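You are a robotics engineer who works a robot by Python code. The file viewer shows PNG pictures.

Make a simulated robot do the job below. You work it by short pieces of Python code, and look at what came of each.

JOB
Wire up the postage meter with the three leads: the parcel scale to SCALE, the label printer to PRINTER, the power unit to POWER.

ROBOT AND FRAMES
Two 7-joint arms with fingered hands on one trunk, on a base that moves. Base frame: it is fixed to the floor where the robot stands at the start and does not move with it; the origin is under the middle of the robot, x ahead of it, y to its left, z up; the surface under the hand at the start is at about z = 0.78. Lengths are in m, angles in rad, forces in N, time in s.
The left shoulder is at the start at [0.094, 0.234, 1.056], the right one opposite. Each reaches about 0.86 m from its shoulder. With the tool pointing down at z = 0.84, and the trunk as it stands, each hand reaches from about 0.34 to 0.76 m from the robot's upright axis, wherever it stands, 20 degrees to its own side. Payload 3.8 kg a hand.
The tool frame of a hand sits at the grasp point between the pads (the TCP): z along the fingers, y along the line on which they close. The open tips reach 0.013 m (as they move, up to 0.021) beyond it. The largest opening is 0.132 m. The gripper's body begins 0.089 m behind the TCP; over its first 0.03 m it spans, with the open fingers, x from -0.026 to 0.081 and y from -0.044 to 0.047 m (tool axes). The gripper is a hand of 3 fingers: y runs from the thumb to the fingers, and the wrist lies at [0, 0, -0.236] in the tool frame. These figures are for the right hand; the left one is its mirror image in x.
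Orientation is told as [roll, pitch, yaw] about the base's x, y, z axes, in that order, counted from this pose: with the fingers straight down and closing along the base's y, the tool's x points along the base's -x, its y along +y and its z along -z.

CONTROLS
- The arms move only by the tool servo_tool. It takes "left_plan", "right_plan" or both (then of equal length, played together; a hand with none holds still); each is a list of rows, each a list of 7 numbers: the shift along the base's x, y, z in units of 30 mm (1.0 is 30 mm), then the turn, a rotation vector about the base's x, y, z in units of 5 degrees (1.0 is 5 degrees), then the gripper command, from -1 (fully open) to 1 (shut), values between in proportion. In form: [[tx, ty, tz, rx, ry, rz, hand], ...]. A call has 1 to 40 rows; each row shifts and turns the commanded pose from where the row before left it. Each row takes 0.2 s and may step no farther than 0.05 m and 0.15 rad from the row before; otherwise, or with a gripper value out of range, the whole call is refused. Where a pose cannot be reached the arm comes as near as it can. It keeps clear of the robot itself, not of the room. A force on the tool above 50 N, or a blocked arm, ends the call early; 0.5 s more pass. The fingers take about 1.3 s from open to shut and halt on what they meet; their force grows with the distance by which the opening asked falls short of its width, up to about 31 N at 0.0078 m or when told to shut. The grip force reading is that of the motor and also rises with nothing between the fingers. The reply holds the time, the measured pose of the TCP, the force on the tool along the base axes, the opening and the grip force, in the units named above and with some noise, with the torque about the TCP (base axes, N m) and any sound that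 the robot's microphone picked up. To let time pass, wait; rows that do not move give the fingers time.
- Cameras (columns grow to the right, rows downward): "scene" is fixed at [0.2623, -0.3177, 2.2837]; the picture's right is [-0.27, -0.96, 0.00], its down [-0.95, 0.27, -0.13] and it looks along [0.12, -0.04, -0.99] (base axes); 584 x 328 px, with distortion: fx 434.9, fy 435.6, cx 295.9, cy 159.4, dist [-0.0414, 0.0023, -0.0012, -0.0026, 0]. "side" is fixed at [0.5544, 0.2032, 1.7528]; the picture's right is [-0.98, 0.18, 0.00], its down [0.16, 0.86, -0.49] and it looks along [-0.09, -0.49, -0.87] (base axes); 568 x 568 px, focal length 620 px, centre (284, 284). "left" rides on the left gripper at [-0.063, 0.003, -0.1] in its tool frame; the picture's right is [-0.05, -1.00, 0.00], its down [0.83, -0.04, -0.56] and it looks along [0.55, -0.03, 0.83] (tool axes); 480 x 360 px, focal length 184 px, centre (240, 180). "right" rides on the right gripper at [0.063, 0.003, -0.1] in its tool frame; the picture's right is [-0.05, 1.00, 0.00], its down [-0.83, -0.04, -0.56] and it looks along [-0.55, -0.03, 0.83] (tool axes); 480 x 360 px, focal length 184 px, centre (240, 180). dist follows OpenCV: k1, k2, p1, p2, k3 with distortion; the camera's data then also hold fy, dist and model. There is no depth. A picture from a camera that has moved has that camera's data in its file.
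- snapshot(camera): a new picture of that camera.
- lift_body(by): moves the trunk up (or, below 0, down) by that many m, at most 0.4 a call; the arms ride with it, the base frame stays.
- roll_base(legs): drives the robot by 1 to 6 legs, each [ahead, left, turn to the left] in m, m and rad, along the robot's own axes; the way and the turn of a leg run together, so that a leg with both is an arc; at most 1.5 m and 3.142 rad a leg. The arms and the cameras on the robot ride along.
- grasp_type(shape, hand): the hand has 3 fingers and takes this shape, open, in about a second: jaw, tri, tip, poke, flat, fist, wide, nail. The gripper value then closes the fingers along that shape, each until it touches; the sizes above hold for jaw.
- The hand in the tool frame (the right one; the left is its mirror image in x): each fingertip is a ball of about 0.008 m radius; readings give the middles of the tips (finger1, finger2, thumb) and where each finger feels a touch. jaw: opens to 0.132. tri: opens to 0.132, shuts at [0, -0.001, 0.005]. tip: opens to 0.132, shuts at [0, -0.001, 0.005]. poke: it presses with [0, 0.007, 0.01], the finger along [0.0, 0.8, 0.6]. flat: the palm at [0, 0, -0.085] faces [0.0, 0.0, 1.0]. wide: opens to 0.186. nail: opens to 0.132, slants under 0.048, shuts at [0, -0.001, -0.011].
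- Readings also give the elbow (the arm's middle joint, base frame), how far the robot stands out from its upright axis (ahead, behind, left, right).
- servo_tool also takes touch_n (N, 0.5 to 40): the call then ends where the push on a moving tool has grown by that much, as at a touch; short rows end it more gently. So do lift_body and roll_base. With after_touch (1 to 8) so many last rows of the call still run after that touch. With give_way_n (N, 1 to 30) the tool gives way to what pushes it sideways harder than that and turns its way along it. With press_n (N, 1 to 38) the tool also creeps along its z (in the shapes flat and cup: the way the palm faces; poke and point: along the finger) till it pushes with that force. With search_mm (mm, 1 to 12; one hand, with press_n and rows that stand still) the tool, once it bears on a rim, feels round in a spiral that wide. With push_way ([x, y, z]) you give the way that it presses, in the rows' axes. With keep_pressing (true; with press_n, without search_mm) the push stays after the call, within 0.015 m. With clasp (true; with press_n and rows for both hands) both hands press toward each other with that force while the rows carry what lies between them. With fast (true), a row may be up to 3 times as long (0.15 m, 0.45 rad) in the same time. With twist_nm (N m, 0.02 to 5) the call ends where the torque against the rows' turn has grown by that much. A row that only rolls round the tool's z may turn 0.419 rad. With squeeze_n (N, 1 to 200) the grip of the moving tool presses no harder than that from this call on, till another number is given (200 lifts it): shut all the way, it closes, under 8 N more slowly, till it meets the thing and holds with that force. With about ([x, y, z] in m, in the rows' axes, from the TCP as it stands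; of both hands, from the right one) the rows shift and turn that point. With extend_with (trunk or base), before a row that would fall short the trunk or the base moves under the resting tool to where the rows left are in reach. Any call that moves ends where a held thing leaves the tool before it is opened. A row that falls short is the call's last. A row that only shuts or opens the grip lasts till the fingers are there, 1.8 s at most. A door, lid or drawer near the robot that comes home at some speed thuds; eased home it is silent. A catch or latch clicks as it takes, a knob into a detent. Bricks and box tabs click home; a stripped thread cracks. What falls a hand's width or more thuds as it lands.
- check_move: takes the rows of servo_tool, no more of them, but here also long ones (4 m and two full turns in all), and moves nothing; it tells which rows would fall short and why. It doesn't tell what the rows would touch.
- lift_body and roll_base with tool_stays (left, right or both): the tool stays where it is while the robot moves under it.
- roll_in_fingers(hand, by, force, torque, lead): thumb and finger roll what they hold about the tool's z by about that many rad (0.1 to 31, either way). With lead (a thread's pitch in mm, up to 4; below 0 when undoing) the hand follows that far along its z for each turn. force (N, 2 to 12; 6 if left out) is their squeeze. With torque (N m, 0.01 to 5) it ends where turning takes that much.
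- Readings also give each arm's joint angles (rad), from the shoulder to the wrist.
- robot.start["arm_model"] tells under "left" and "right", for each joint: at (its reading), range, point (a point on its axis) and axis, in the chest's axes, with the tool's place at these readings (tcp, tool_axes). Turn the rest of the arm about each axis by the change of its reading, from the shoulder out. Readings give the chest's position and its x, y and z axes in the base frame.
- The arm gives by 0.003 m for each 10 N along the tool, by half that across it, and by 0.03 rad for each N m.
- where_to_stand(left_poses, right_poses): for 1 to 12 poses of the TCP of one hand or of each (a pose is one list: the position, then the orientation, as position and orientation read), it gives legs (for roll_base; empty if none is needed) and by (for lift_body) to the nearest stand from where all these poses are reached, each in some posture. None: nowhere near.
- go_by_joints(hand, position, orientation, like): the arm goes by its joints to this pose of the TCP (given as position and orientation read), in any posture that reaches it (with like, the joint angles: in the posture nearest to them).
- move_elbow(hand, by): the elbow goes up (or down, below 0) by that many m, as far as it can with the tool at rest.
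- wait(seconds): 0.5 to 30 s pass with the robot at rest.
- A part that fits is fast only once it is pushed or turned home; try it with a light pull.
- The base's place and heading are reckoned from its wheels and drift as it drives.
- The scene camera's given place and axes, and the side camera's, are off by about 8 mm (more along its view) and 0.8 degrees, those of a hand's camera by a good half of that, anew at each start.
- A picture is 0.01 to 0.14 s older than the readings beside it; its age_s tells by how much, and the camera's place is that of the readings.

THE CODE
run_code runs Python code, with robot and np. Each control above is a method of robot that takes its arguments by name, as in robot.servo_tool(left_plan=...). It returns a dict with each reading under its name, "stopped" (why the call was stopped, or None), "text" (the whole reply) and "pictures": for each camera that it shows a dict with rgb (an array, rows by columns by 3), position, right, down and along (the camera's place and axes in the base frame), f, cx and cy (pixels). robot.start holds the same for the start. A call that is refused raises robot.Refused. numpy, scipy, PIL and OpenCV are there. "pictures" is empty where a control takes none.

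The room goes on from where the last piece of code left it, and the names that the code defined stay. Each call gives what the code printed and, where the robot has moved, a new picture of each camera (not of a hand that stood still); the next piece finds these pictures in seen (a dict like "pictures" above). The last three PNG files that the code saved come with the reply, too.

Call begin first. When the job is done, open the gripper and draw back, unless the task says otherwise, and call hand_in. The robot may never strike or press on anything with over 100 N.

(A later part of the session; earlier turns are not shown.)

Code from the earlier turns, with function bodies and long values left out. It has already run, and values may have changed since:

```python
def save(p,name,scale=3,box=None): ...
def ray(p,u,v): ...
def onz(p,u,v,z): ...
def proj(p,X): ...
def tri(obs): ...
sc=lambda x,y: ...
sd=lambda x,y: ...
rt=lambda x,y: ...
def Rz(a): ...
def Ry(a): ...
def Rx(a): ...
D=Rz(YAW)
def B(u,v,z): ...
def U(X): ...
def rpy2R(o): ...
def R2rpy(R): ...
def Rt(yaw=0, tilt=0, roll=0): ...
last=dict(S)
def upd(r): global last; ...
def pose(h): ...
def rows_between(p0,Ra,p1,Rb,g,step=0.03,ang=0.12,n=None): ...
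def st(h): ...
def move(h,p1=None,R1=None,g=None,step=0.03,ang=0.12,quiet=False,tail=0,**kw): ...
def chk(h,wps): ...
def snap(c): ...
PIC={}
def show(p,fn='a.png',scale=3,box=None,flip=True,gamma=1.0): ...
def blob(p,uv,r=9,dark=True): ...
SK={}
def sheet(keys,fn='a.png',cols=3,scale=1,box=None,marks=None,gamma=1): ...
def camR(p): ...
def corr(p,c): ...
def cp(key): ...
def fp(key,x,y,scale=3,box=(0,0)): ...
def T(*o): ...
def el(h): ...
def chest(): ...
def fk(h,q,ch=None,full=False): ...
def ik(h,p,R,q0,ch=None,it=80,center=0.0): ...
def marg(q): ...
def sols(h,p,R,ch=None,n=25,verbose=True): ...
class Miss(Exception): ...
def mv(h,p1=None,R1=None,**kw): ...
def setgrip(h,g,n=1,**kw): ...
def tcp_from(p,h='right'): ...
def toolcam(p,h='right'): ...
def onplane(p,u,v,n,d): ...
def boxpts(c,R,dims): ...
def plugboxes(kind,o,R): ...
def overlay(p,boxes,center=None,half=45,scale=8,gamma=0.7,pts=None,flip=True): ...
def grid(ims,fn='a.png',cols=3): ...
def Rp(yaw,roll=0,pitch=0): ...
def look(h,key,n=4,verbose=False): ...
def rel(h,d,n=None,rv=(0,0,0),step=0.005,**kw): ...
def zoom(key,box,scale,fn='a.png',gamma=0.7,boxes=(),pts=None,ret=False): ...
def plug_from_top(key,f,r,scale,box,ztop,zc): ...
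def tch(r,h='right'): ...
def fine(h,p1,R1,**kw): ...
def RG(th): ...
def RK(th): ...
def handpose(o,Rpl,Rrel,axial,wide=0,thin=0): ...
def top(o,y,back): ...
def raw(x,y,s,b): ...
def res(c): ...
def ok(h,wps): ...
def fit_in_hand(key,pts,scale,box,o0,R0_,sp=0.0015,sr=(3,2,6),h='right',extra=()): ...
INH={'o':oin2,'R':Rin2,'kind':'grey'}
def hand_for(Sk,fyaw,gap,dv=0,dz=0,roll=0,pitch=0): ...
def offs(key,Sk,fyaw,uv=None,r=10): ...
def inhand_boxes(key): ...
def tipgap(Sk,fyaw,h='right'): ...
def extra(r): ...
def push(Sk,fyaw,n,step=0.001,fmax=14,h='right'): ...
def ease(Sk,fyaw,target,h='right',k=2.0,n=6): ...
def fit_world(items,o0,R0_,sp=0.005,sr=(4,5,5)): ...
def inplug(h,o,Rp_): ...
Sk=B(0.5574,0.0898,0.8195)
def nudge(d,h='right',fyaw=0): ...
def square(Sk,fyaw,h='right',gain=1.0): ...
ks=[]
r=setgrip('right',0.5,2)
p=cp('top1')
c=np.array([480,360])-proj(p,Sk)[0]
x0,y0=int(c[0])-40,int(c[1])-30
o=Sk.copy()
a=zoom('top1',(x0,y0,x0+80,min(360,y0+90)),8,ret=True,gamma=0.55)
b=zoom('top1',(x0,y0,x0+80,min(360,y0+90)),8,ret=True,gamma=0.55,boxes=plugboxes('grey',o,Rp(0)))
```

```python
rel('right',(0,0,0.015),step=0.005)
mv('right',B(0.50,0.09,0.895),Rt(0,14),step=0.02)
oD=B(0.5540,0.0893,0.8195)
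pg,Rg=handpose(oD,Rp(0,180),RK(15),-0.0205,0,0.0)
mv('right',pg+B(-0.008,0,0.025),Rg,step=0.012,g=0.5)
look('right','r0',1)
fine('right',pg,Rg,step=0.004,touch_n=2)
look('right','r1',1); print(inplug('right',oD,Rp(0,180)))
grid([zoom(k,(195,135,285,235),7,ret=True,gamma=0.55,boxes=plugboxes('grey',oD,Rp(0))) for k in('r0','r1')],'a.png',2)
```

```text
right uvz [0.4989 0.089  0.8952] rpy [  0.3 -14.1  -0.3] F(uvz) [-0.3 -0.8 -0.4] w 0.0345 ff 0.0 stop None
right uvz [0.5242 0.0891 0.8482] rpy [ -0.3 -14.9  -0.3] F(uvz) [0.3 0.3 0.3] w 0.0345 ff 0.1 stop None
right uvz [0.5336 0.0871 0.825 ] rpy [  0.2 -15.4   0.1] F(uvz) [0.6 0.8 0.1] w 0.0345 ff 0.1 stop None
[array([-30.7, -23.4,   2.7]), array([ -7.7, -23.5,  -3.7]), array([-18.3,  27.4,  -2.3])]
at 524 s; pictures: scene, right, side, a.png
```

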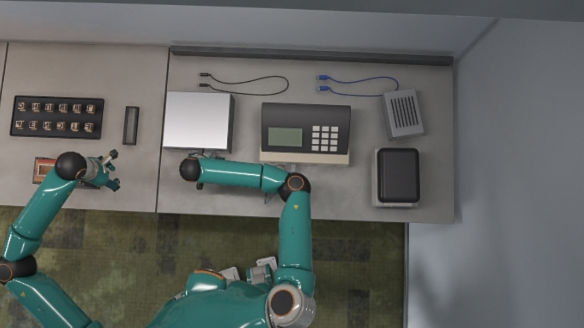

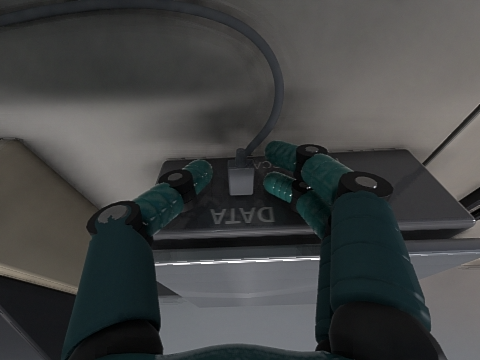

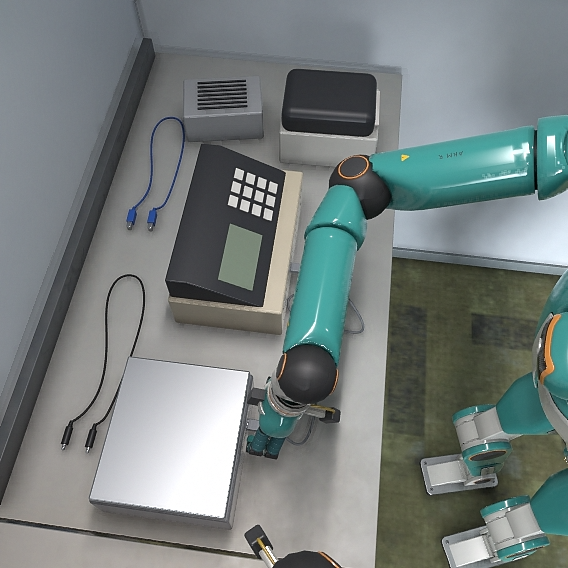

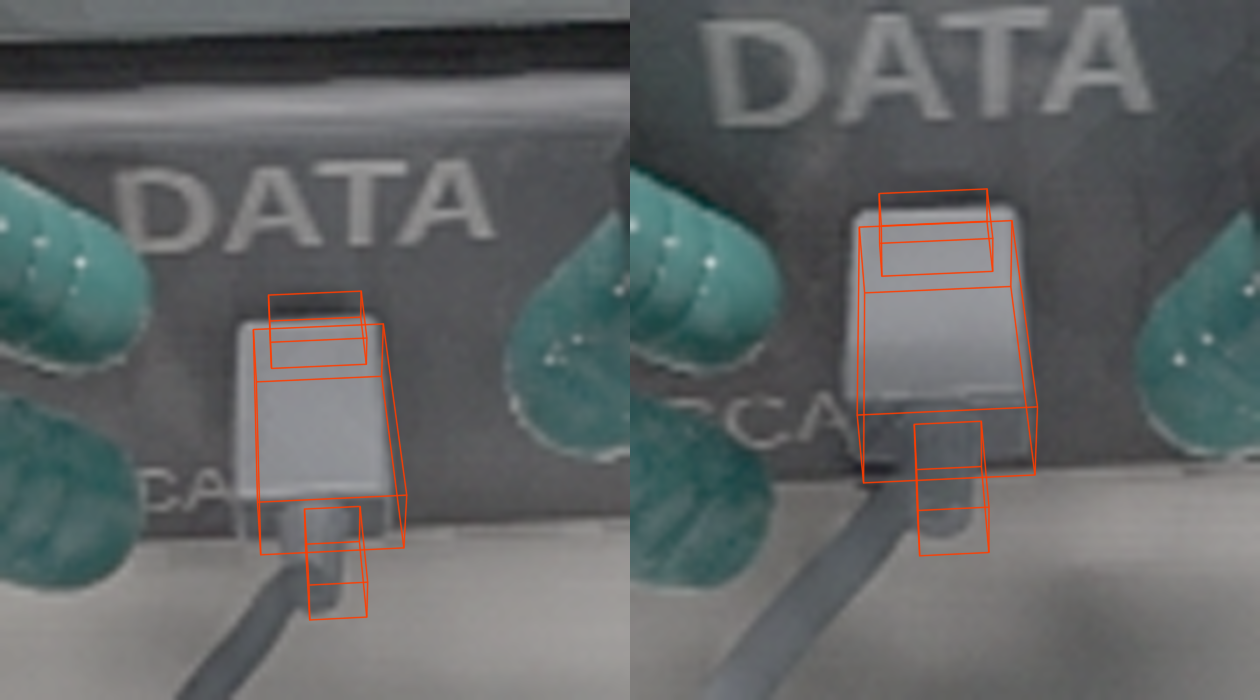

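```python
nudge((-0.5,2.3,0.3))
r=setgrip('right',0.7,1,squeeze_n=16); r=setgrip('right',1.0,2); r=upd(robot.wait(seconds=1.5)); tch(r); st('right')
t,R=pose('right'); INH.update(o=R.T@(oD-t),R=R.T@Rp(0,180)); Sk=B(0.5560,0.0893,0.8195)
look('right','r2',1)
r=push(Sk,0,14,step=0.001,fmax=15); tch(r)
look('right','r3',1)
grid([zoom(k,(195,135,285,235),7,ret=True,gamma=0.55) for k in('r2','r3')],'a.png',2)
```

```text
tips [[0.012, 0.0094, 0.0037], [-0.0118, 0.0144, 0.004], [0.0003, -0.014, 0.0038]] touch [[0.0082, 0.0072, 0.0025], [-0.0112, 0.0089, 0.0042], [-0.0008, -0.008, 0.0044]] w 0.0117 ff 16.0
right uvz [0.5312 0.09   0.8252] rpy [  0.2 -15.3   0.2] F(uvz) [-1.2 -2.8 -1.2] w 0.0117 ff 16.0 stop None
  tip in socket frame mm (depth,left,up) [ 7.8  0.5 -0.8] F [-2.4 -3.1 -0.4] T [ 0.02  0.02 -0.03]
  tip in socket frame mm (depth,left,up) [ 7.9  0.5 -1.1] F [-4.1 -2.8  0.3] T [-0.02  0.02  0.04]
  tip in socket frame mm (depth,left,up) [ 7.9  0.5 -1.2] F [-4.4 -2.4 -0.1] T [-0.05  0.03  0.  ]
  tip in socket frame mm (depth,left,up) [ 8.1  0.4 -0.6] F [-6.1 -2.4  0.1] T [-0.02  0.02 -0.04]
  tip in socket frame mm (depth,left,up) [ 8.3  0.4 -0.8] F [-8.1 -3.2  0. ] T [ 0.02  0.05 -0.02]
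  tip in socket frame mm (depth,left,up) [ 8.4  0.5 -0.7] F [-10.2  -3.7  -0.1] T [-0.01  0.04 -0.06]
  tip in socket frame mm (depth,left,up) [ 8.5  0.7 -1. ] F [-11.9  -4.3  -0.2] T [-0.05  0.05 -0.01]
  tip in socket frame mm (depth,left,up) [ 8.2  0.6 -1.2] F [-13.8  -4.6  -0. ] T [-0.01  0.04 -0.03]
  tip in socket frame mm (depth,left,up) [ 8.2  0.6 -1.1] F [-13.6  -4.8  -0.1] T [-0.03  0.05  0.01]
  tip in socket frame mm (depth,left,up) [11.2  0.9 -0.6] F [-13.4  -4.   -0.1] T [ 0.02  0.05 -0.04]
  tip in socket frame mm (depth,left,up) [11.3  0.9 -0.9] F [-13.9  -3.2   0.2] T [-0.04  0.08  0.02]
  tip in socket frame mm (depth,left,up) [11.4  0.9 -0.7] F [-15.4  -3.3   0. ] T [-0.04  0.06  0.  ]
tips [[0.012, 0.0094, 0.0037], [-0.0124, 0.0128, 0.005], [0.0003, -0.014, 0.0038]] touch [[0.0089, 0.0085, 0.0026], [-0.0112, 0.0078, 0.0034], [-0.0012, -0.0074, 0.0043]] w 0.0119 ff 15.8
at 540 s; pictures: scene, right, side, a.png
```

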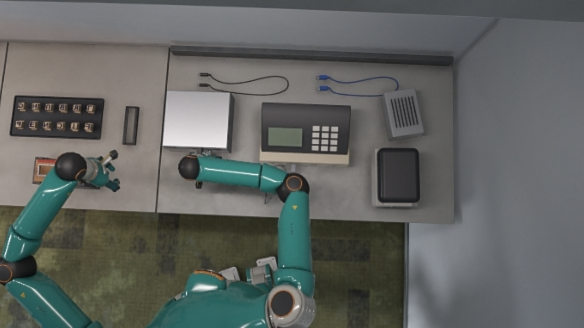

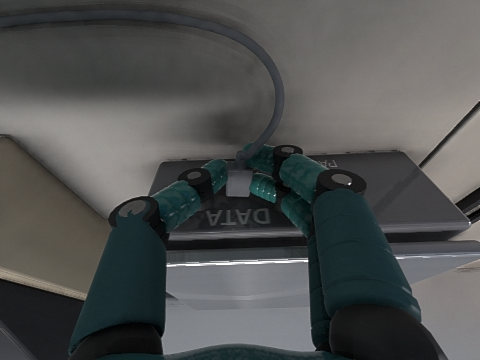

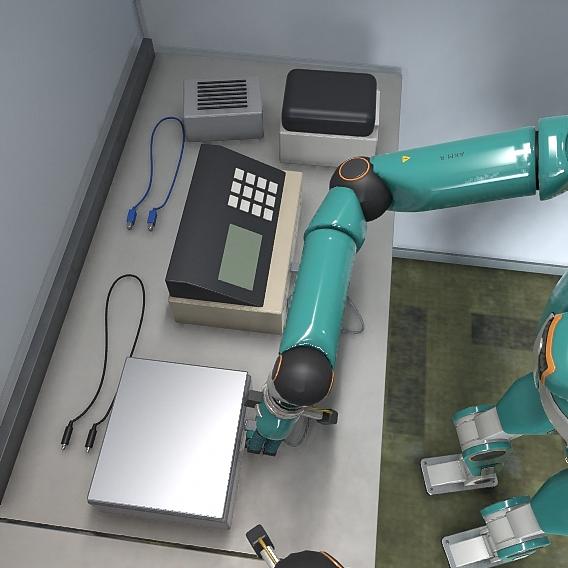

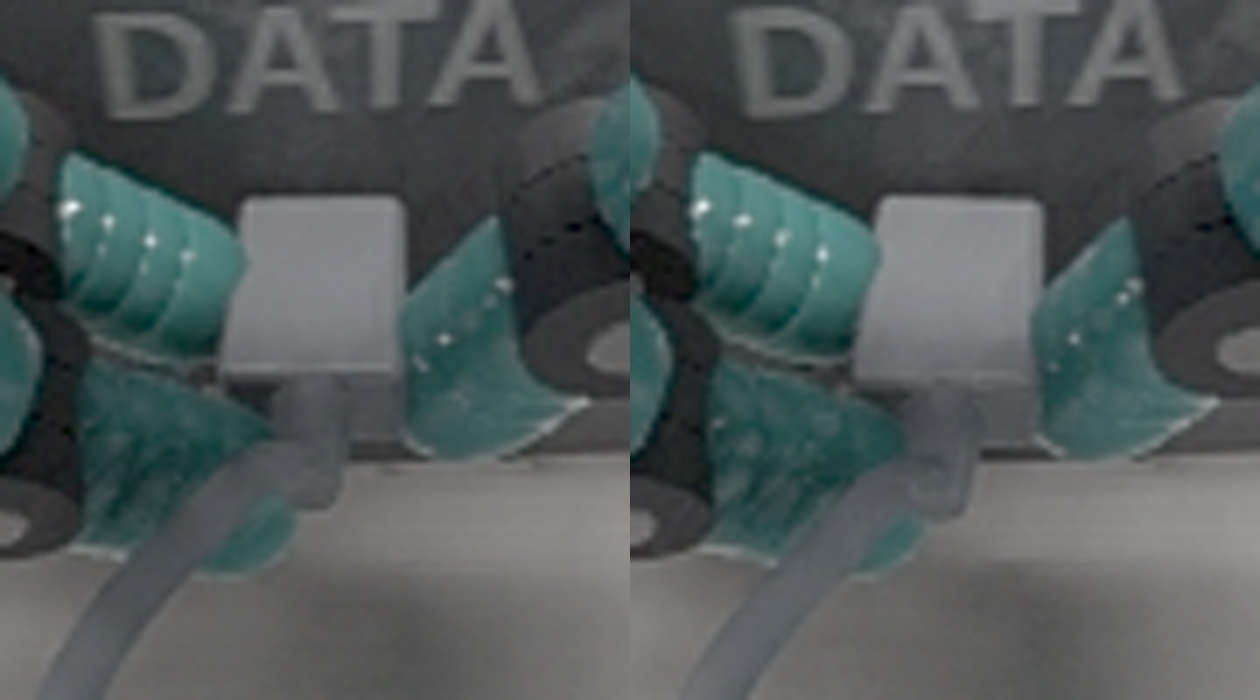

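```python
ease(Sk,0,-1)
r=setgrip('right',0.5,2); tch(r); extra(r)
rel('right',(-0.006,0,0.012),step=0.004)
mv('right',B(0.52,0.09,0.90),Rt(0,0),step=0.012)
mv('right',B(0.605,0.09,0.895),Rt(0,-3),step=0.015)
look('right','top2',3)
mv('right',B(0.54,0.0,0.93),Rt(0,0),step=0.02)
mv('right',B(0.54,-0.198,0.93),Rt(0,0),step=0.02)
mv('right',B(0.555,-0.198,0.905),Rt(0,-12),step=0.012,touch_n=2)
look('right','top3',3)
def topcrop(key,Sk,kind='grey',scale=8):
    p=cp(key); c=np.array([480,360])-proj(p,Sk)[0]; x0,y0=int(c[0])-35,min(int(c[1])-25,280)
    print(key,'cam',U(p['position']))
    return zoom(key,(x0,y0,x0+70,y0+80),scale,ret=True,gamma=0.55)
grid([topcrop('top1',Sk),topcrop('top2',Sk),topcrop('top3',SK['SCALE'])],'a.png',3)
```

```text
tip in socket frame mm (depth,left,up) [11.1  0.9 -0.4] F [-8.9 -3.6  0.1] T [-0.01  0.02  0.  ]
  tip in socket frame mm (depth,left,up) [10.7  1.1 -0.5] F [-3.3 -2.7  0.4] T [-0.04  0.05 -0.01]
  tip in socket frame mm (depth,left,up) [10.7  1.2 -0.6] F [-2.3 -2.5 -0.2] T [0.   0.   0.01]
  tip in socket frame mm (depth,left,up) [10.7  1.2 -0.6] F [-2.5 -2.3  0.4] T [ 0.    0.02 -0.02]
  tip in socket frame mm (depth,left,up) [10.6  1.  -0.8] F [-1.1 -1.6 -0.2] T [-0.02  0.02  0.05]
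tips [[0.0122, 0.0248, 0.0052], [-0.0114, 0.0241, 0.0054], [-0.0004, -0.0259, 0.0036]] touch None w 0.034 ff 0.1
right uvz [0.52   0.0906 0.8976] rpy [-0.2  0.3  0.2] F(uvz) [ 0.4  0.3 -0.7] w 0.034 ff 0.1 stop None
right uvz [0.6056 0.0903 0.8975] rpy [ 0.2  3.  -0. ] F(uvz) [-0.5 -0.3 -0.8] w 0.034 ff 0.0 stop None
right uvz [ 0.5386 -0.0005  0.9308] rpy [ 0.2 -0.1 -0. ] F(uvz) [-0.6 -0.5 -0.3] w 0.034 ff 0.1 stop None
right uvz [ 0.539  -0.197   0.9301] rpy [ 0.2  0.1 -0. ] F(uvz) [ 0.4 -0.2 -1. ] w 0.034 ff 0.0 stop None
right uvz [ 0.5579 -0.1981  0.9033] rpy [ 0.  11.9 -0.1] F(uvz) [ 0.2 -0.   0.3] w 0.034 ff 0.0 stop None
  OFF by 0.0034 0.002
top1 cam [0.5472 0.0938 0.9906]
top2 cam [0.5473 0.0943 1.0011]
top3 cam [ 0.5166 -0.1938  1.0153]
at 560 s; pictures: scene, right, side, a.png
```

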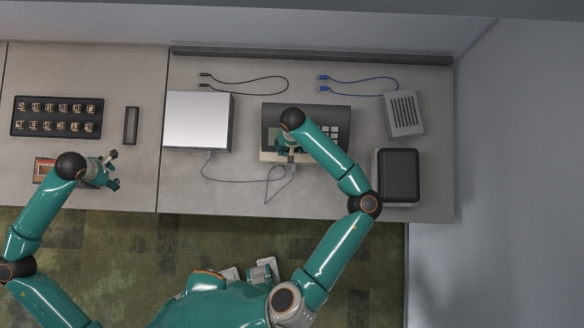

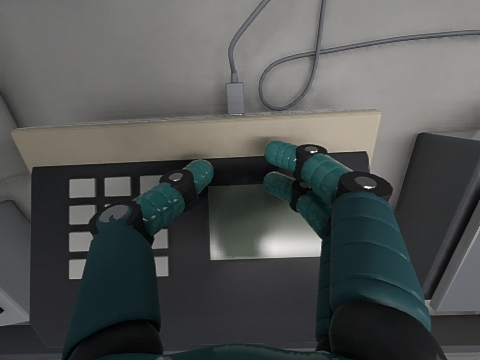

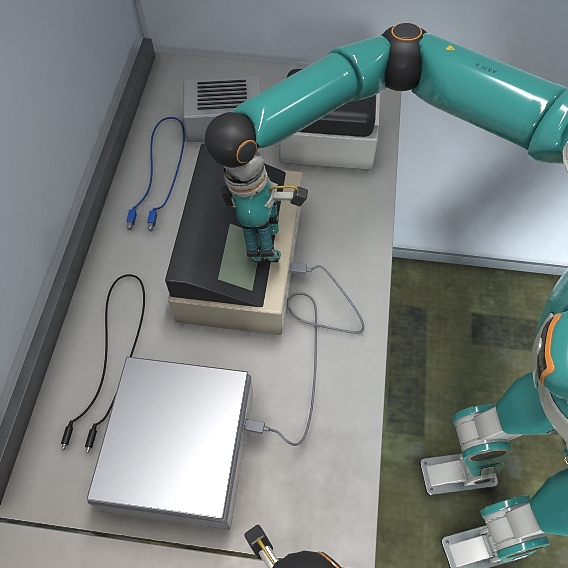

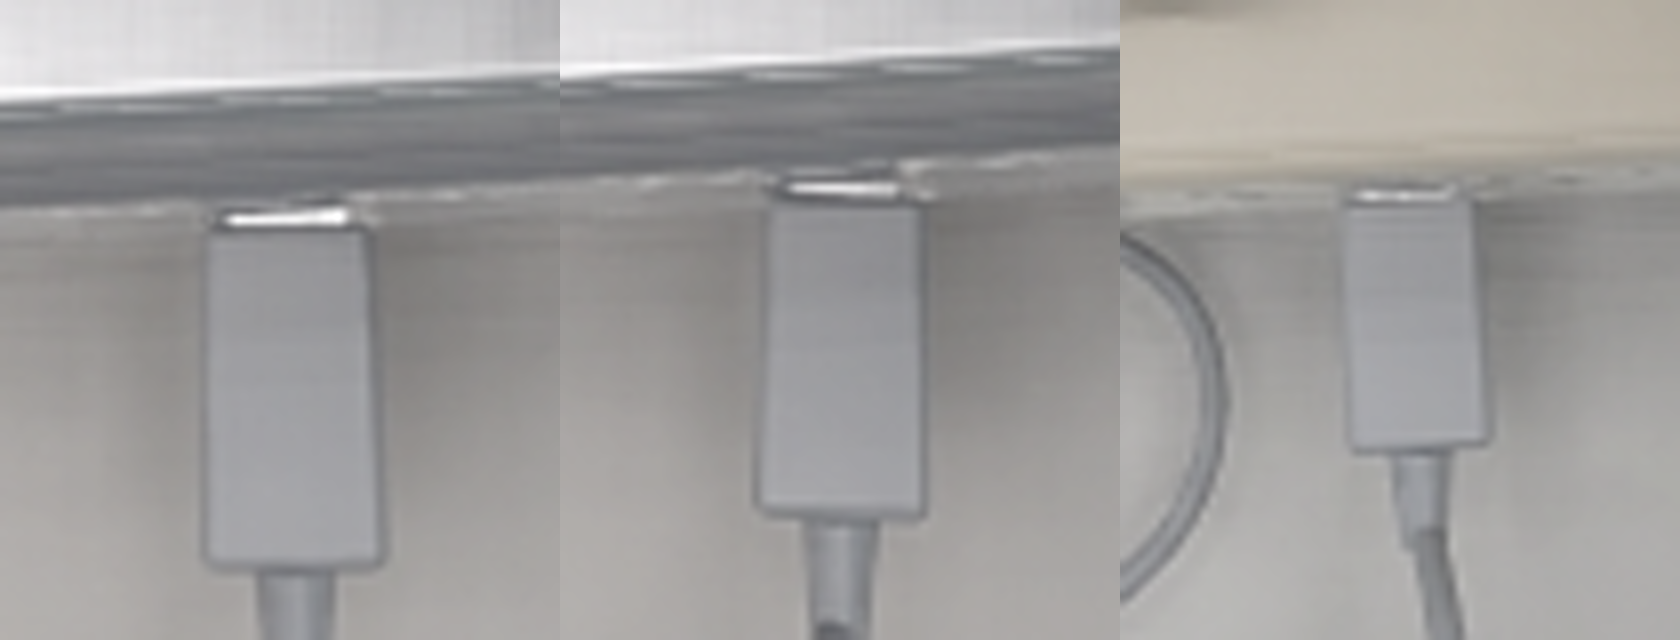

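```python
mv('right',B(0.53,-0.198,0.935),Rt(0,0),step=0.015)
mv('right',B(0.50,0.09,0.92),Rt(8,14),step=0.025)
p=cp('top2'); t,R=PIC['top2']['tcp']
c=np.array([480,360])-proj(p,Sk)[0]; x0,y0=int(c[0])-35,min(int(c[1])-25,280)
oD,yD=plug_from_top('top2',(284,203),(281,518),8,(x0,y0),0.824,0.8195)
print('face',U(onz(*fp('top2',0,181,8,(x0,y0)),0.82)),U(onz(*fp('top2',559,147,8,(x0,y0)),0.82)))
oD=oD+B(0.0015,0,0)
pg,Rg=handpose(oD,Rp(7,180),RK(14),-0.0195,0,0.0)
pg=pg+B(0,0.0195*np.sin(np.radians(7)),0)
mv('right',pg+B(-0.008,0,0.025),Rg,step=0.012,g=0.5)
fine('right',pg,Rg,step=0.004,touch_n=2)
look('right','r1',1); print(inplug('right',oD,Rp(0,180)))
zoom('r1',(195,135,285,235),7,gamma=0.55,boxes=plugboxes('grey',oD,Rp(yD)))
```

```text
right uvz [ 0.5282 -0.1984  0.9349] rpy [ 0.2  0.  -0. ] F(uvz) [-0.2 -1.2 -0.3] w 0.034 ff 0.0 stop None
right uvz [0.5018 0.0906 0.9204] rpy [ -0.5 -13.9   8.4] F(uvz) [-0.9  0.2  0.2] w 0.034 ff 0.1 stop None
front [0.5556 0.0897 0.824 ] rear [0.5286 0.0918 0.824 ] len 0.0271 yaw -4.4
face [0.5595 0.1205 0.82  ] [0.5597 0.0588 0.82  ]
right uvz [0.527  0.0906 0.8496] rpy [  0.  -13.8   6.6] F(uvz) [0.  0.3 0.6] w 0.034 ff 0.0 stop None
right uvz [0.5363 0.0884 0.8238] rpy [  0.4 -14.3   6.9] F(uvz) [-0.2  0.4 -0.7] w 0.034 ff 0.1 stop None
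[array([-34. , -22.2,   2.9]), array([-11.4, -25.5,  -3.3]), array([-16. ,  26.7,  -1.3])]
at 569 s; pictures: scene, right, side, a.png
```

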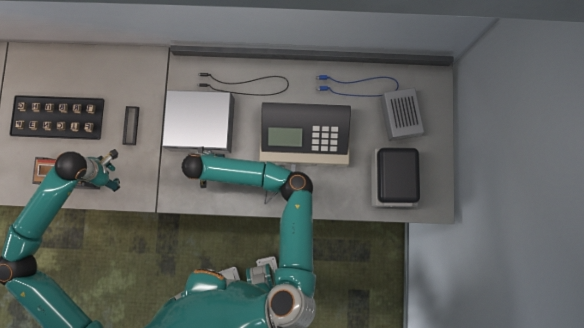

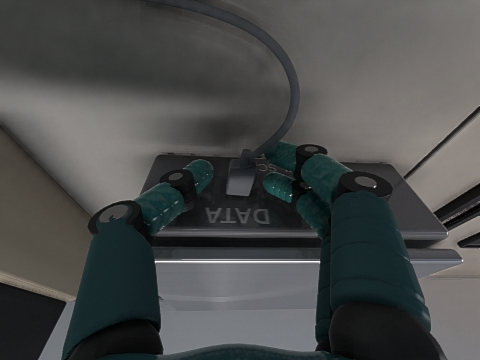

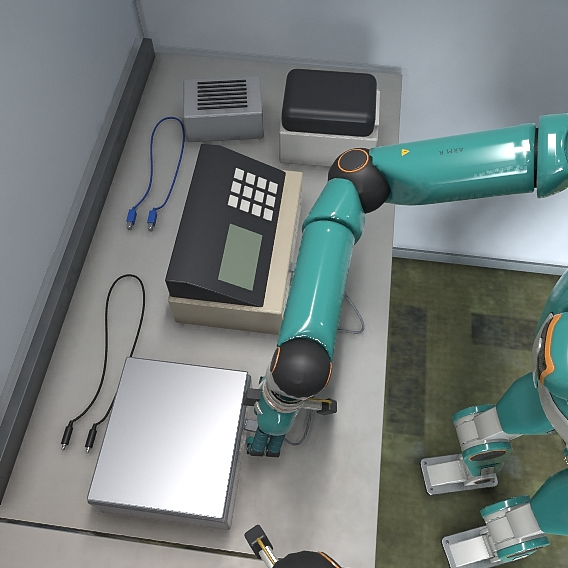

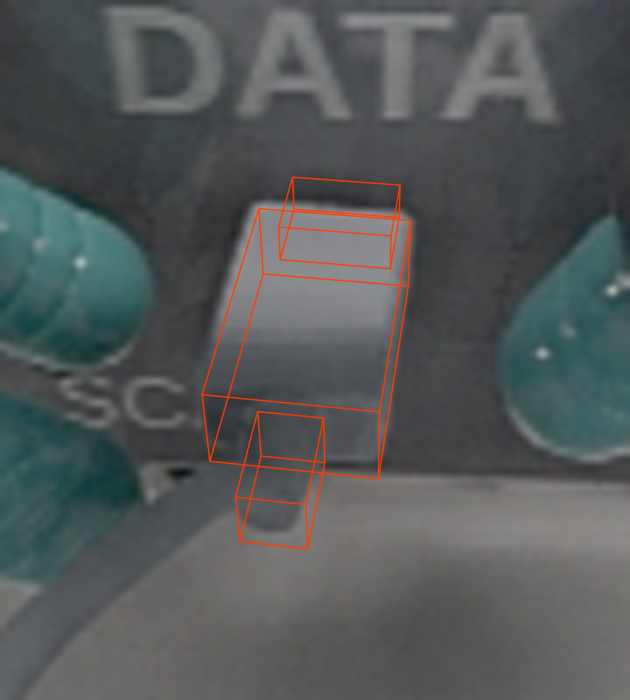

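```python
nudge((2.2,0.8,0.8))
r=setgrip('right',0.7,1,squeeze_n=16); r=setgrip('right',1.0,2); r=upd(robot.wait(seconds=1.5)); tch(r); st('right')
t,R=pose('right'); INH.update(o=R.T@(oD-t),R=R.T@Rp(0,180)); Sk=B(0.5594,0.0897,0.8195)
look('right','r2',1)
ks=['r2']
for i in range(3):
    r=nudge((1.0,-0.7,0)); tipgap(Sk,0); look('right','r3%d'%i,1); ks.append('r3%d'%i)
tch(r)
grid([zoom(k,(205,140,275,220),6,ret=True,gamma=0.55) for k in ks],'a.png',4)
```

```text
tips [[0.012, 0.0151, 0.0051], [-0.0118, 0.0121, 0.0049], [-0.0002, -0.0147, 0.003]] touch [[0.0097, 0.0097, 0.0054], [-0.0108, 0.0075, 0.0046], [-0.0007, -0.0086, 0.0036]] w 0.0122 ff 16.2
right uvz [0.5386 0.0909 0.8251] rpy [  0.4 -14.3   6.9] F(uvz) [-1.5 -1.   0.2] w 0.0122 ff 16.2 stop None
  tip in socket frame mm (depth,left,up) [6.8 0.1 0.3] F [-2.7 -0.2 -0.1] T [ 0.    0.05 -0.04]
  tip in socket frame mm (depth,left,up) [ 6.3 -1.9  0.6] F [-5.5  0.3 -0.2] T [-0.01  0.03  0.04]
  tip in socket frame mm (depth,left,up) [ 6.3 -2.3  1.1] F [-6.4  1.2  0.1] T [0.04 0.05 0.05]
tips [[0.012, 0.0151, 0.0051], [-0.0116, 0.0127, 0.0053], [0.0001, -0.0141, 0.0039]] touch [[0.0089, 0.0099, 0.0063], [-0.012, 0.0073, 0.0037], [-0.0009, -0.0078, 0.0035]] w 0.0122 ff 16.2
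at 578 s; pictures: scene, right, side, a.png
```

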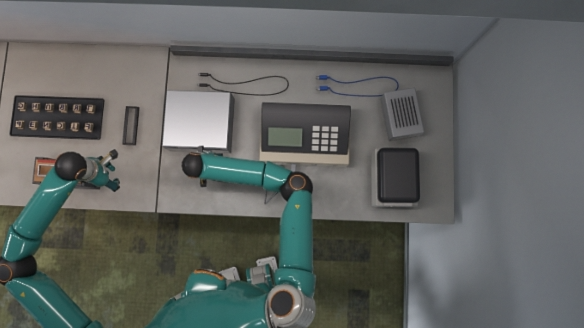

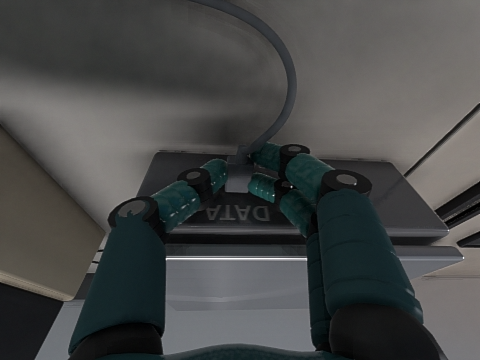

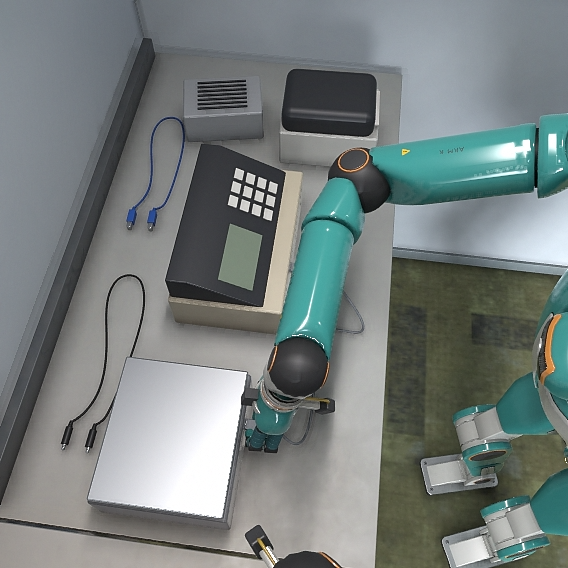

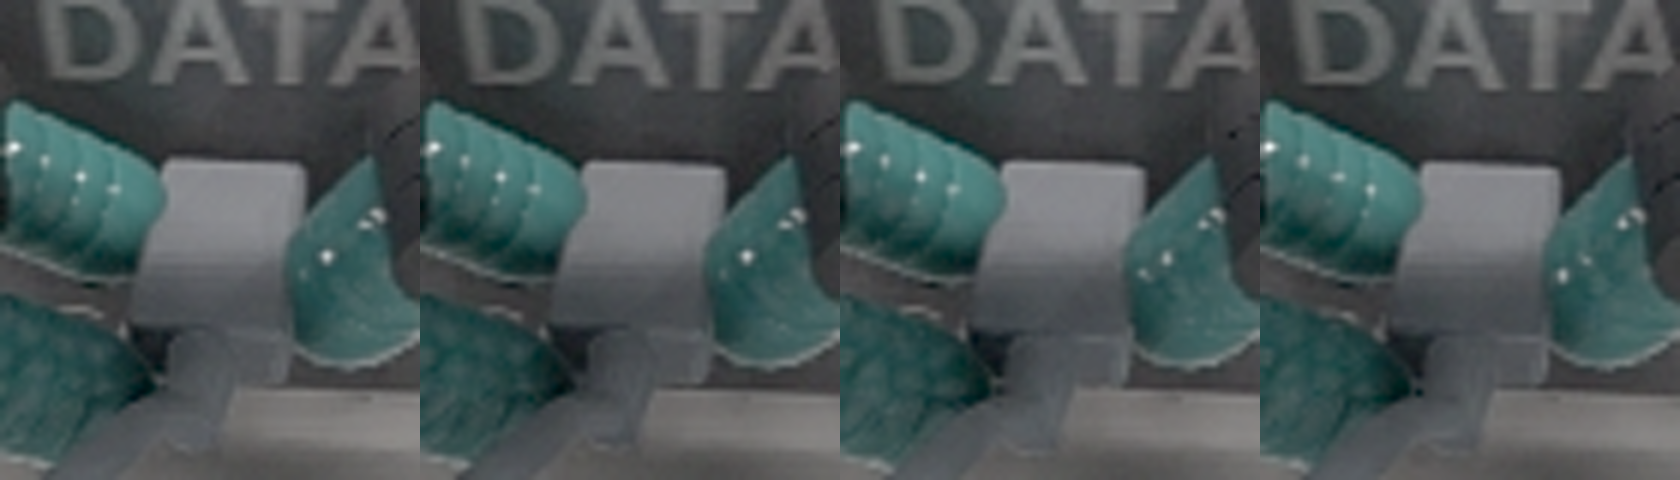

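```python
r=nudge((0.5,0.3,0))
r=push(Sk,0,6,step=0.0008,fmax=11.5); tch(r); look('right','r4',1)
ease(Sk,0,2.0); ease(Sk,0,-9); ease(Sk,0,-1)
r=setgrip('right',0.5,2); extra(r)
rel('right',(-0.006,0,0.012),step=0.004)
mv('right',B(0.52,0.09,0.90),Rt(0,0),step=0.012)
mv('right',B(0.607,0.09,0.895),Rt(0,-3),step=0.015)
look('right','top4',3)
grid([topcrop('top2',Sk),topcrop('top4',Sk),topcrop('top3',SK['SCALE'])],'a.png',3)
```

```text
tip in socket frame mm (depth,left,up) [ 6.8 -2.2  0.5] F [-7.6  0.8 -0. ] T [-0.03  0.05  0.01]
  tip in socket frame mm (depth,left,up) [ 8.  -1.2  0.4] F [-9.6  1.2 -0.3] T [0.04 0.08 0.01]
  tip in socket frame mm (depth,left,up) [ 8.2 -1.1 -0. ] F [-10.3  -0.2  -0.2] T [-0.01  0.08  0.04]
  tip in socket frame mm (depth,left,up) [ 8.2 -1.1 -0. ] F [-10.1  -0.3  -0. ] T [-0.    0.07  0.01]
  tip in socket frame mm (depth,left,up) [ 8.4 -1.1  0. ] F [-12.   -0.6  -0.1] T [-0.01  0.09  0.02]
tips [[0.012, 0.0151, 0.0051], [-0.012, 0.013, 0.004], [0.0001, -0.0152, 0.0037]] touch [[0.0105, 0.0104, 0.0067], [-0.0108, 0.0069, 0.0038], [-0.0013, -0.0088, 0.0038]] w 0.0124 ff 16.1
  tip in socket frame mm (depth,left,up) [ 7.9 -1.3  0.3] F [-6.7  0.7  0.2] T [-0.01  0.09  0.06]
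  tip in socket frame mm (depth,left,up) [ 7.5 -1.7 -0. ] F [-1.2  0.8  0.2] T [0.   0.05 0.04]
  tip in socket frame mm (depth,left,up) [ 7.1 -1.9 -0. ] F [1.7 1.4 0.1] T [-0.01  0.01  0.04]
  tip in socket frame mm (depth,left,up) [ 7.6 -2.   0. ] F [-2.5  2.2  0.2] T [0.04 0.05 0.01]
  tip in socket frame mm (depth,left,up) [ 7.9 -1.9 -0.5] F [-5.9  1.2  0.2] T [-0.03  0.01  0.04]
  tip in socket frame mm (depth,left,up) [ 8.1 -2.  -0.4] F [-8.3  0.9  0.3] T [-0.02  0.08  0.04]
  tip in socket frame mm (depth,left,up) [ 7.9 -1.9 -0.1] F [-5.2  1.4 -0.2] T [0.01 0.04 0.04]
  tip in socket frame mm (depth,left,up) [ 7.6 -1.8 -0. ] F [-2.7  0.2  0.1] T [0.   0.02 0.05]
  tip in socket frame mm (depth,left,up) [ 7.5 -1.9  0.3] F [-1.2  0.4  0.1] T [-0.01  0.02  0.05]
right uvz [0.5214 0.0898 0.9   ] rpy [ 0.1  0.2 -0.2] F(uvz) [ 0.4  0.1 -0.9] w 0.0327 ff 0.0 stop None
right uvz [0.6079 0.0907 0.8952] rpy [-0.1  2.9  0.2] F(uvz) [0.7 0.3 1.1] w 0.0327 ff 0.1 stop None
top2 cam [0.5473 0.0943 1.0011]
top4 cam [0.5496 0.0943 0.9998]
top3 cam [ 0.5166 -0.1938  1.0153]
at 602 s; pictures: scene, right, side, a.png
```

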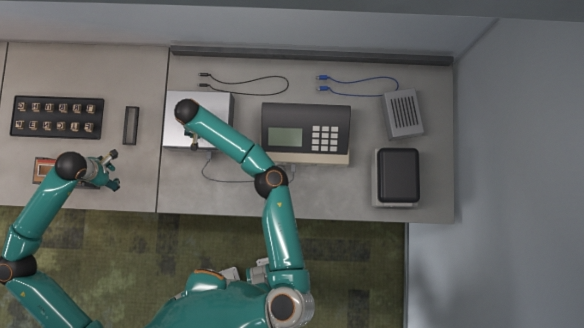

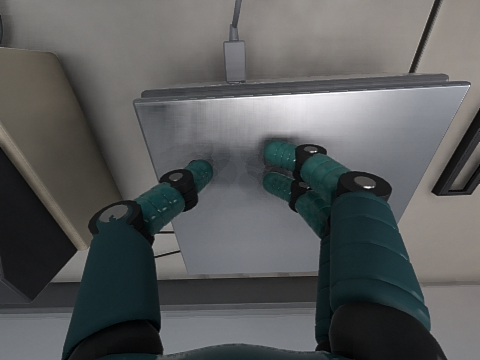

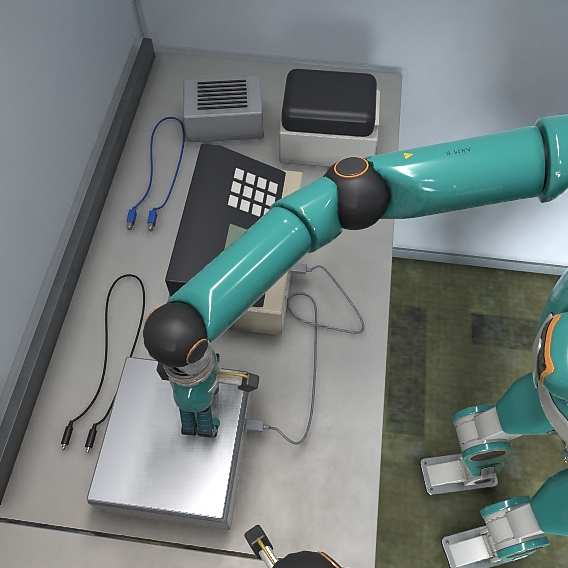

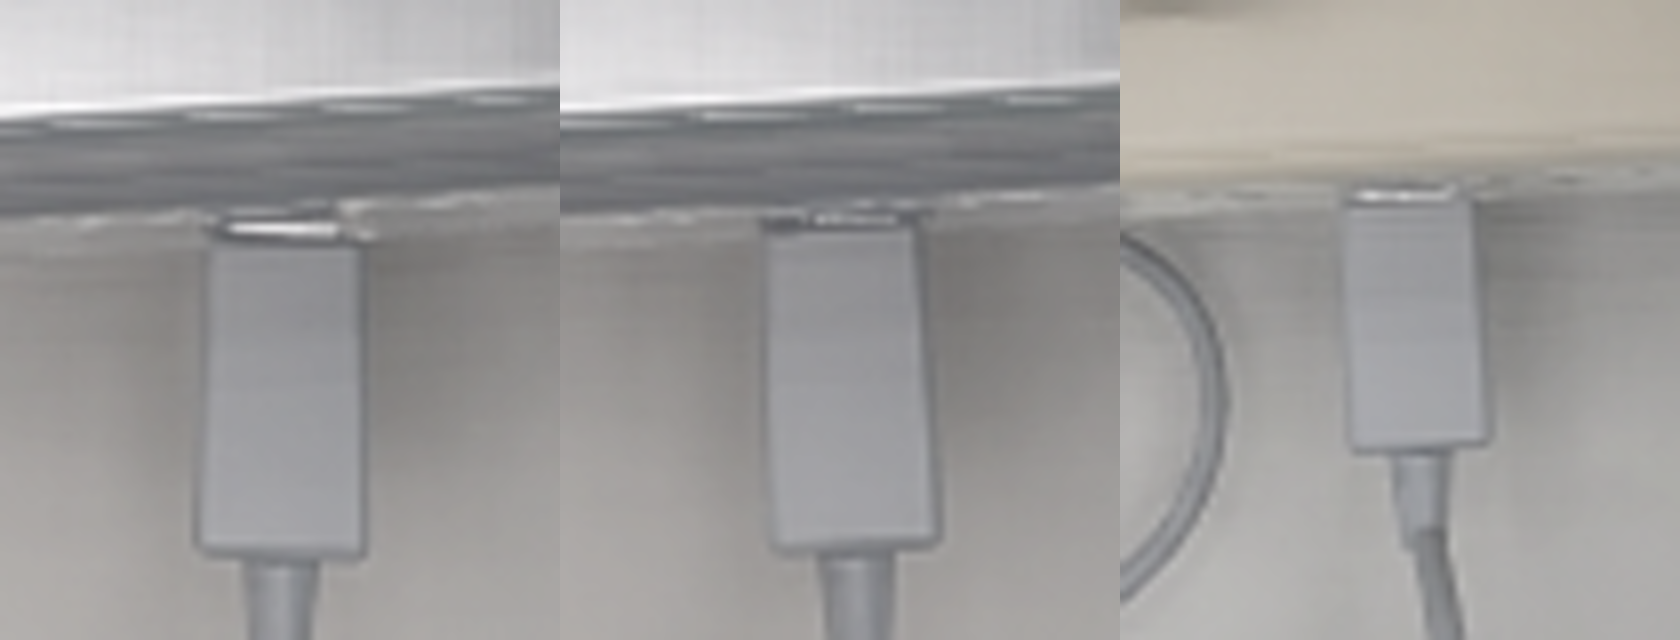

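```python
mv('right',B(0.58,0.05,0.98),Rt(10,5),step=0.02)
wps=[(B(0.62,-0.25,1.02),Rt(20,20)),(B(0.82,-0.30,0.97),Rt(10,35)),(B(0.85,-0.30,0.92),Rt(10,35))]
print(ok('right',wps))
for w in wps[:2]: mv('right',*w); el('right')
look('right','b0',2); zoom('b0',(140,150,380,330),5,gamma=0.6)
```

```text
right uvz [0.5781 0.0505 0.9799] rpy [ 0.1 -5.1  9.8] F(uvz) [ 0.4  0.7 -0.1] w 0.0327 ff 0.1 stop None
every row is in reach
right uvz [ 0.6207 -0.2525  1.0193] rpy [  0.1 -19.6  19.9] F(uvz) [-0.3  0.1 -0.3] w 0.0327 ff 0.1 stop None
right elbow [ 0.3165 -0.4672  1.2001] [1.091, 1.627, -0.623, 1.763, 1.574, -1.389, -1.131]
right uvz [ 0.8189 -0.2985  0.9691] rpy [ -0.1 -35.2  10.2] F(uvz) [-1.   0.3 -0.3] w 0.0327 ff 0.1 stop None
right elbow [ 0.392  -0.3805  1.1353] [1.248, 1.223, -0.716, 0.979, 1.29, -1.077, -1.426]
at 609 s; pictures: scene, right, side, a.png
```

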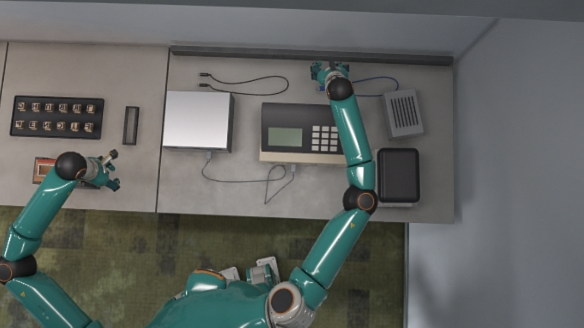

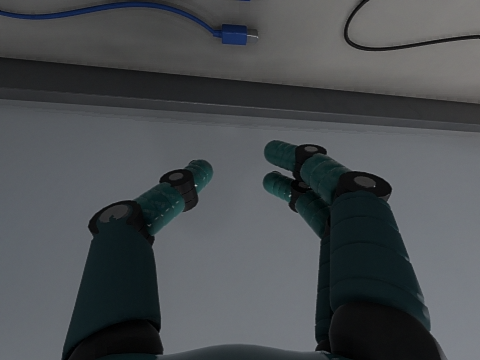

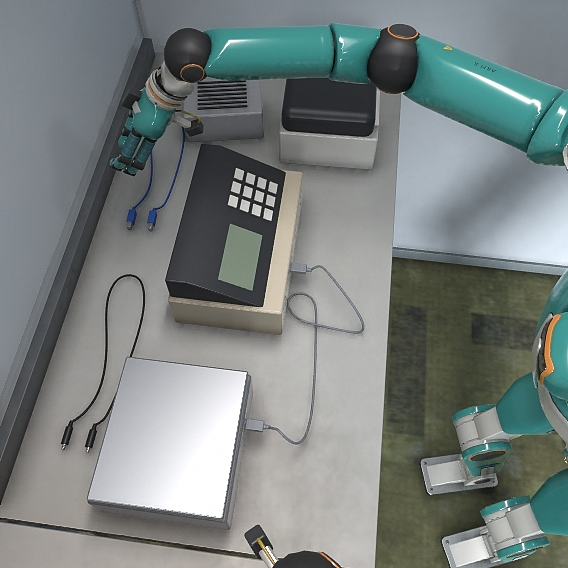

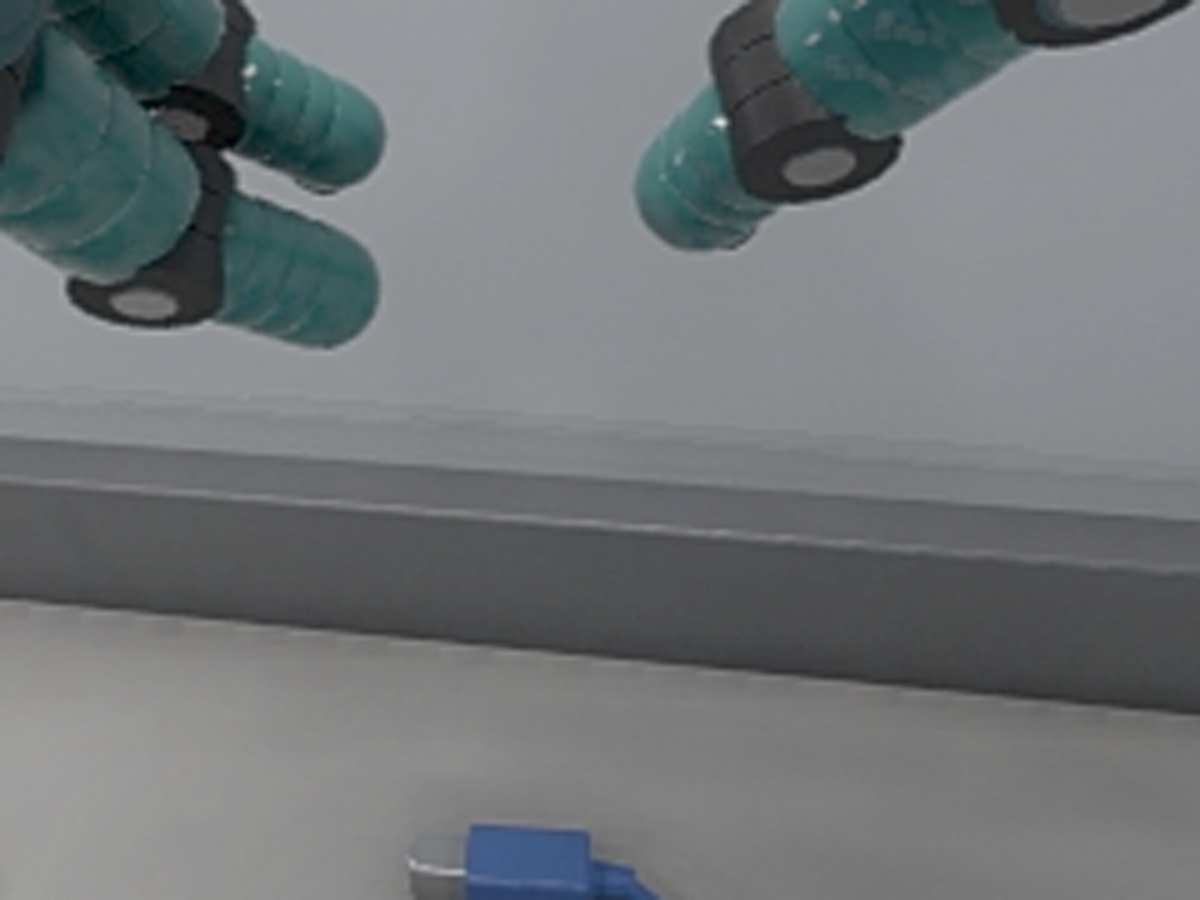

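```python
mv('right',B(0.78,-0.30,1.0),Rt(30,25))
r=upd(robot.lift_body(by=-0.10,tool_stays='both')); st('right'); st('left'); el('right'); print(last['chest position'],U(fk('right',last['right_joint angles'],full=True)[2][1]))
wps=[(B(0.82,-0.30,0.93),Rt(60,10,-15)),(B(0.83,-0.31,0.85),Rt(90,0,-22))]
print(ok('right',wps))
for w in wps: mv('right',*w,step=0.02); el('right')
look('right','b1',2); zoom('b1',(170,140,330,280),6,gamma=0.6)
```

```text
right uvz [ 0.7806 -0.3001  1.0022] rpy [  0.  -25.2  30.1] F(uvz) [0.6 0.4 0.4] w 0.0327 ff 0.1 stop None
right uvz [ 0.7807 -0.3029  1.0009] rpy [ -0.1 -25.2  29.9] F(uvz) [ 0.1 -0.1  0. ] w 0.0327 ff 0.1 stop None
left uvz [0.4478 0.3375 0.9986] rpy [ -0.3  -0.3 -49.7] F(uvz) [ 0.6 -0.4  0.5] w 0.0198 ff 0.1 stop None
right elbow [ 0.4214 -0.3794  1.087 ] [1.705, 1.424, -0.602, 0.951, 1.45, -1.604, -1.845]
[0.0461, 0.0005, 1.052] [ 0.1603 -0.1956  1.052 ]
every row is in reach
right uvz [ 0.8202 -0.2992  0.9304] rpy [-14.8  -9.6  60.1] F(uvz) [-0.1  0.1  0.5] w 0.0327 ff 0.0 stop None
right elbow [ 0.4568 -0.3183  1.0801] [1.819, 1.208, -0.778, 0.663, 1.229, -1.553, -2.449]
right uvz [ 0.8303 -0.3106  0.8503] rpy [-22.1   0.   90.3] F(uvz) [-0.2  0.2  0.3] w 0.0327 ff 0.0 stop None
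right elbow [ 0.4466 -0.3455  1.0363] [1.585, 1.244, -0.759, 0.817, 1.267, -1.328, -2.918]
at 617 s; pictures: scene, right, side, a.png
```

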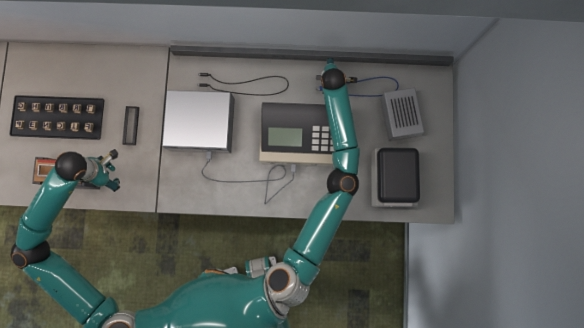

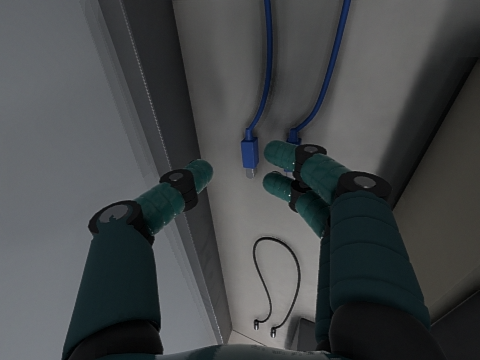

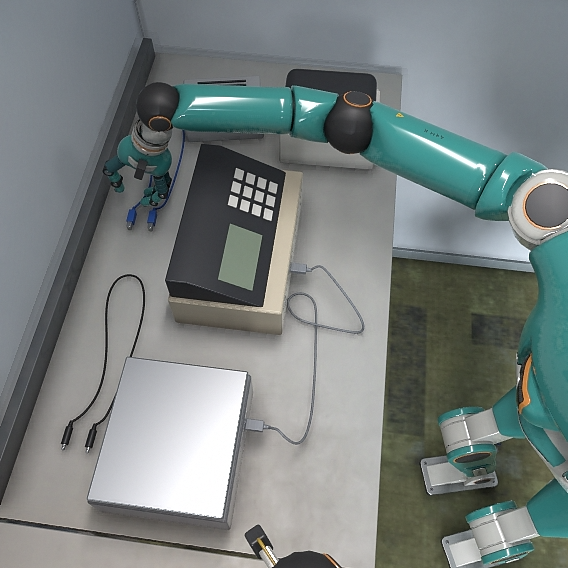

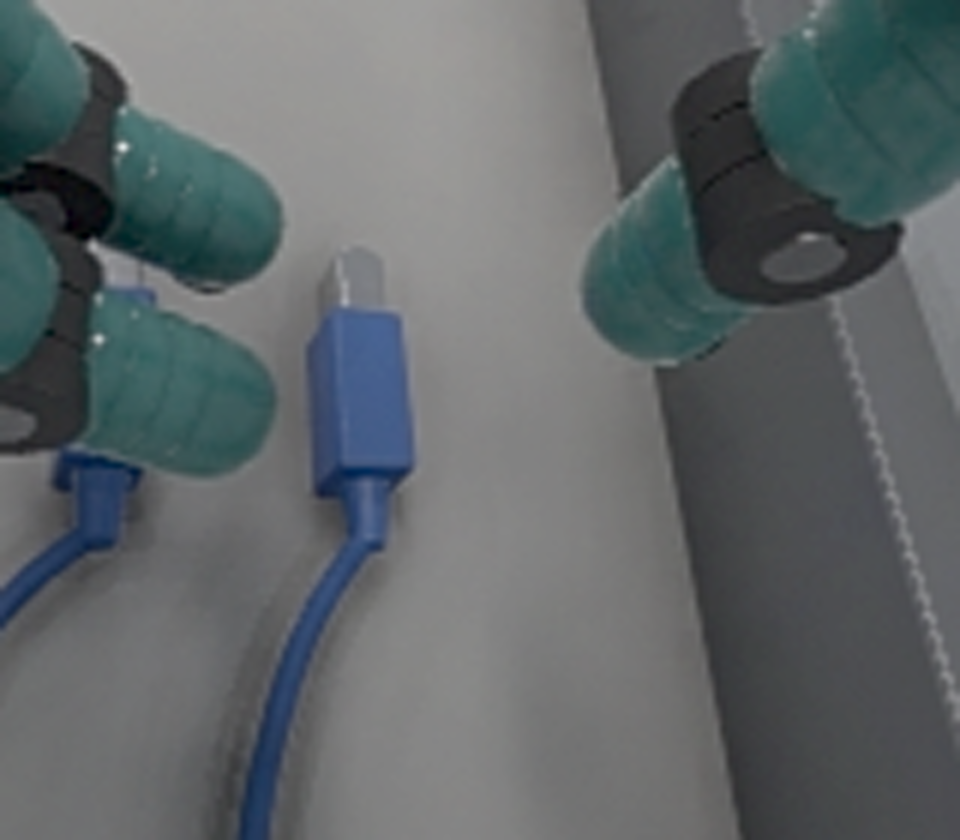

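```python
mv('right',B(0.835,-0.31,0.86),Rt(45,15,-15),step=0.02)
mv('right',B(0.85,-0.30,0.835),Rt(0,25,0),step=0.02); el('right')
look('right','b2',3)
zoom('b2',(190,190,310,340),7,gamma=0.6)
for k in ['m1','m2','m3']:
    p=cp(k); c=np.array([480,360])-proj(p,SK['PRINTER'])[0]; x0,y0=int(c[0])-15,int(c[1])-15
    g=p['rgb'][::-1,::-1].astype(float).mean(2)[y0:y0+30,x0:x0+30]; bg=np.median(g[-4:]); lo=np.median(g[13:18,12:18]); a=np.clip((bg-g)/(bg-lo),0,1)
    w=a[13:18].sum(1).mean(); hh=a[7:25,12:18].sum(0).mean(); cx,cy=x0+15,y0+15
    f=lambda x,y:onplane(p,480-x,360-y,D[:,0],0.522)
    print(k,'w',np.linalg.norm(f(cx+w/2,cy)-f(cx-w/2,cy)).round(4),'h',np.linalg.norm(f(cx,cy+hh/2)-f(cx,cy-hh/2)).round(4))
```

```text
right uvz [ 0.8349 -0.3096  0.8586] rpy [-15.2 -15.1  44.8] F(uvz) [-0.6  0.  -0.5] w 0.0327 ff 0.0 stop None
right uvz [ 0.8502 -0.2999  0.8355] rpy [  0.2 -25.2   0.2] F(uvz) [-0.2 -0.2 -0.7] w 0.0327 ff 0.0 stop None
right elbow [ 0.4547 -0.3307  1.0208] [1.566, 1.164, -0.675, 0.733, 1.173, -1.264, -1.382]
m1 w 0.0129 h 0.009
m2 w 0.013 h 0.0091
m3 w 0.0131 h 0.0093
at 622 s; pictures: scene, right, side, a.png
```

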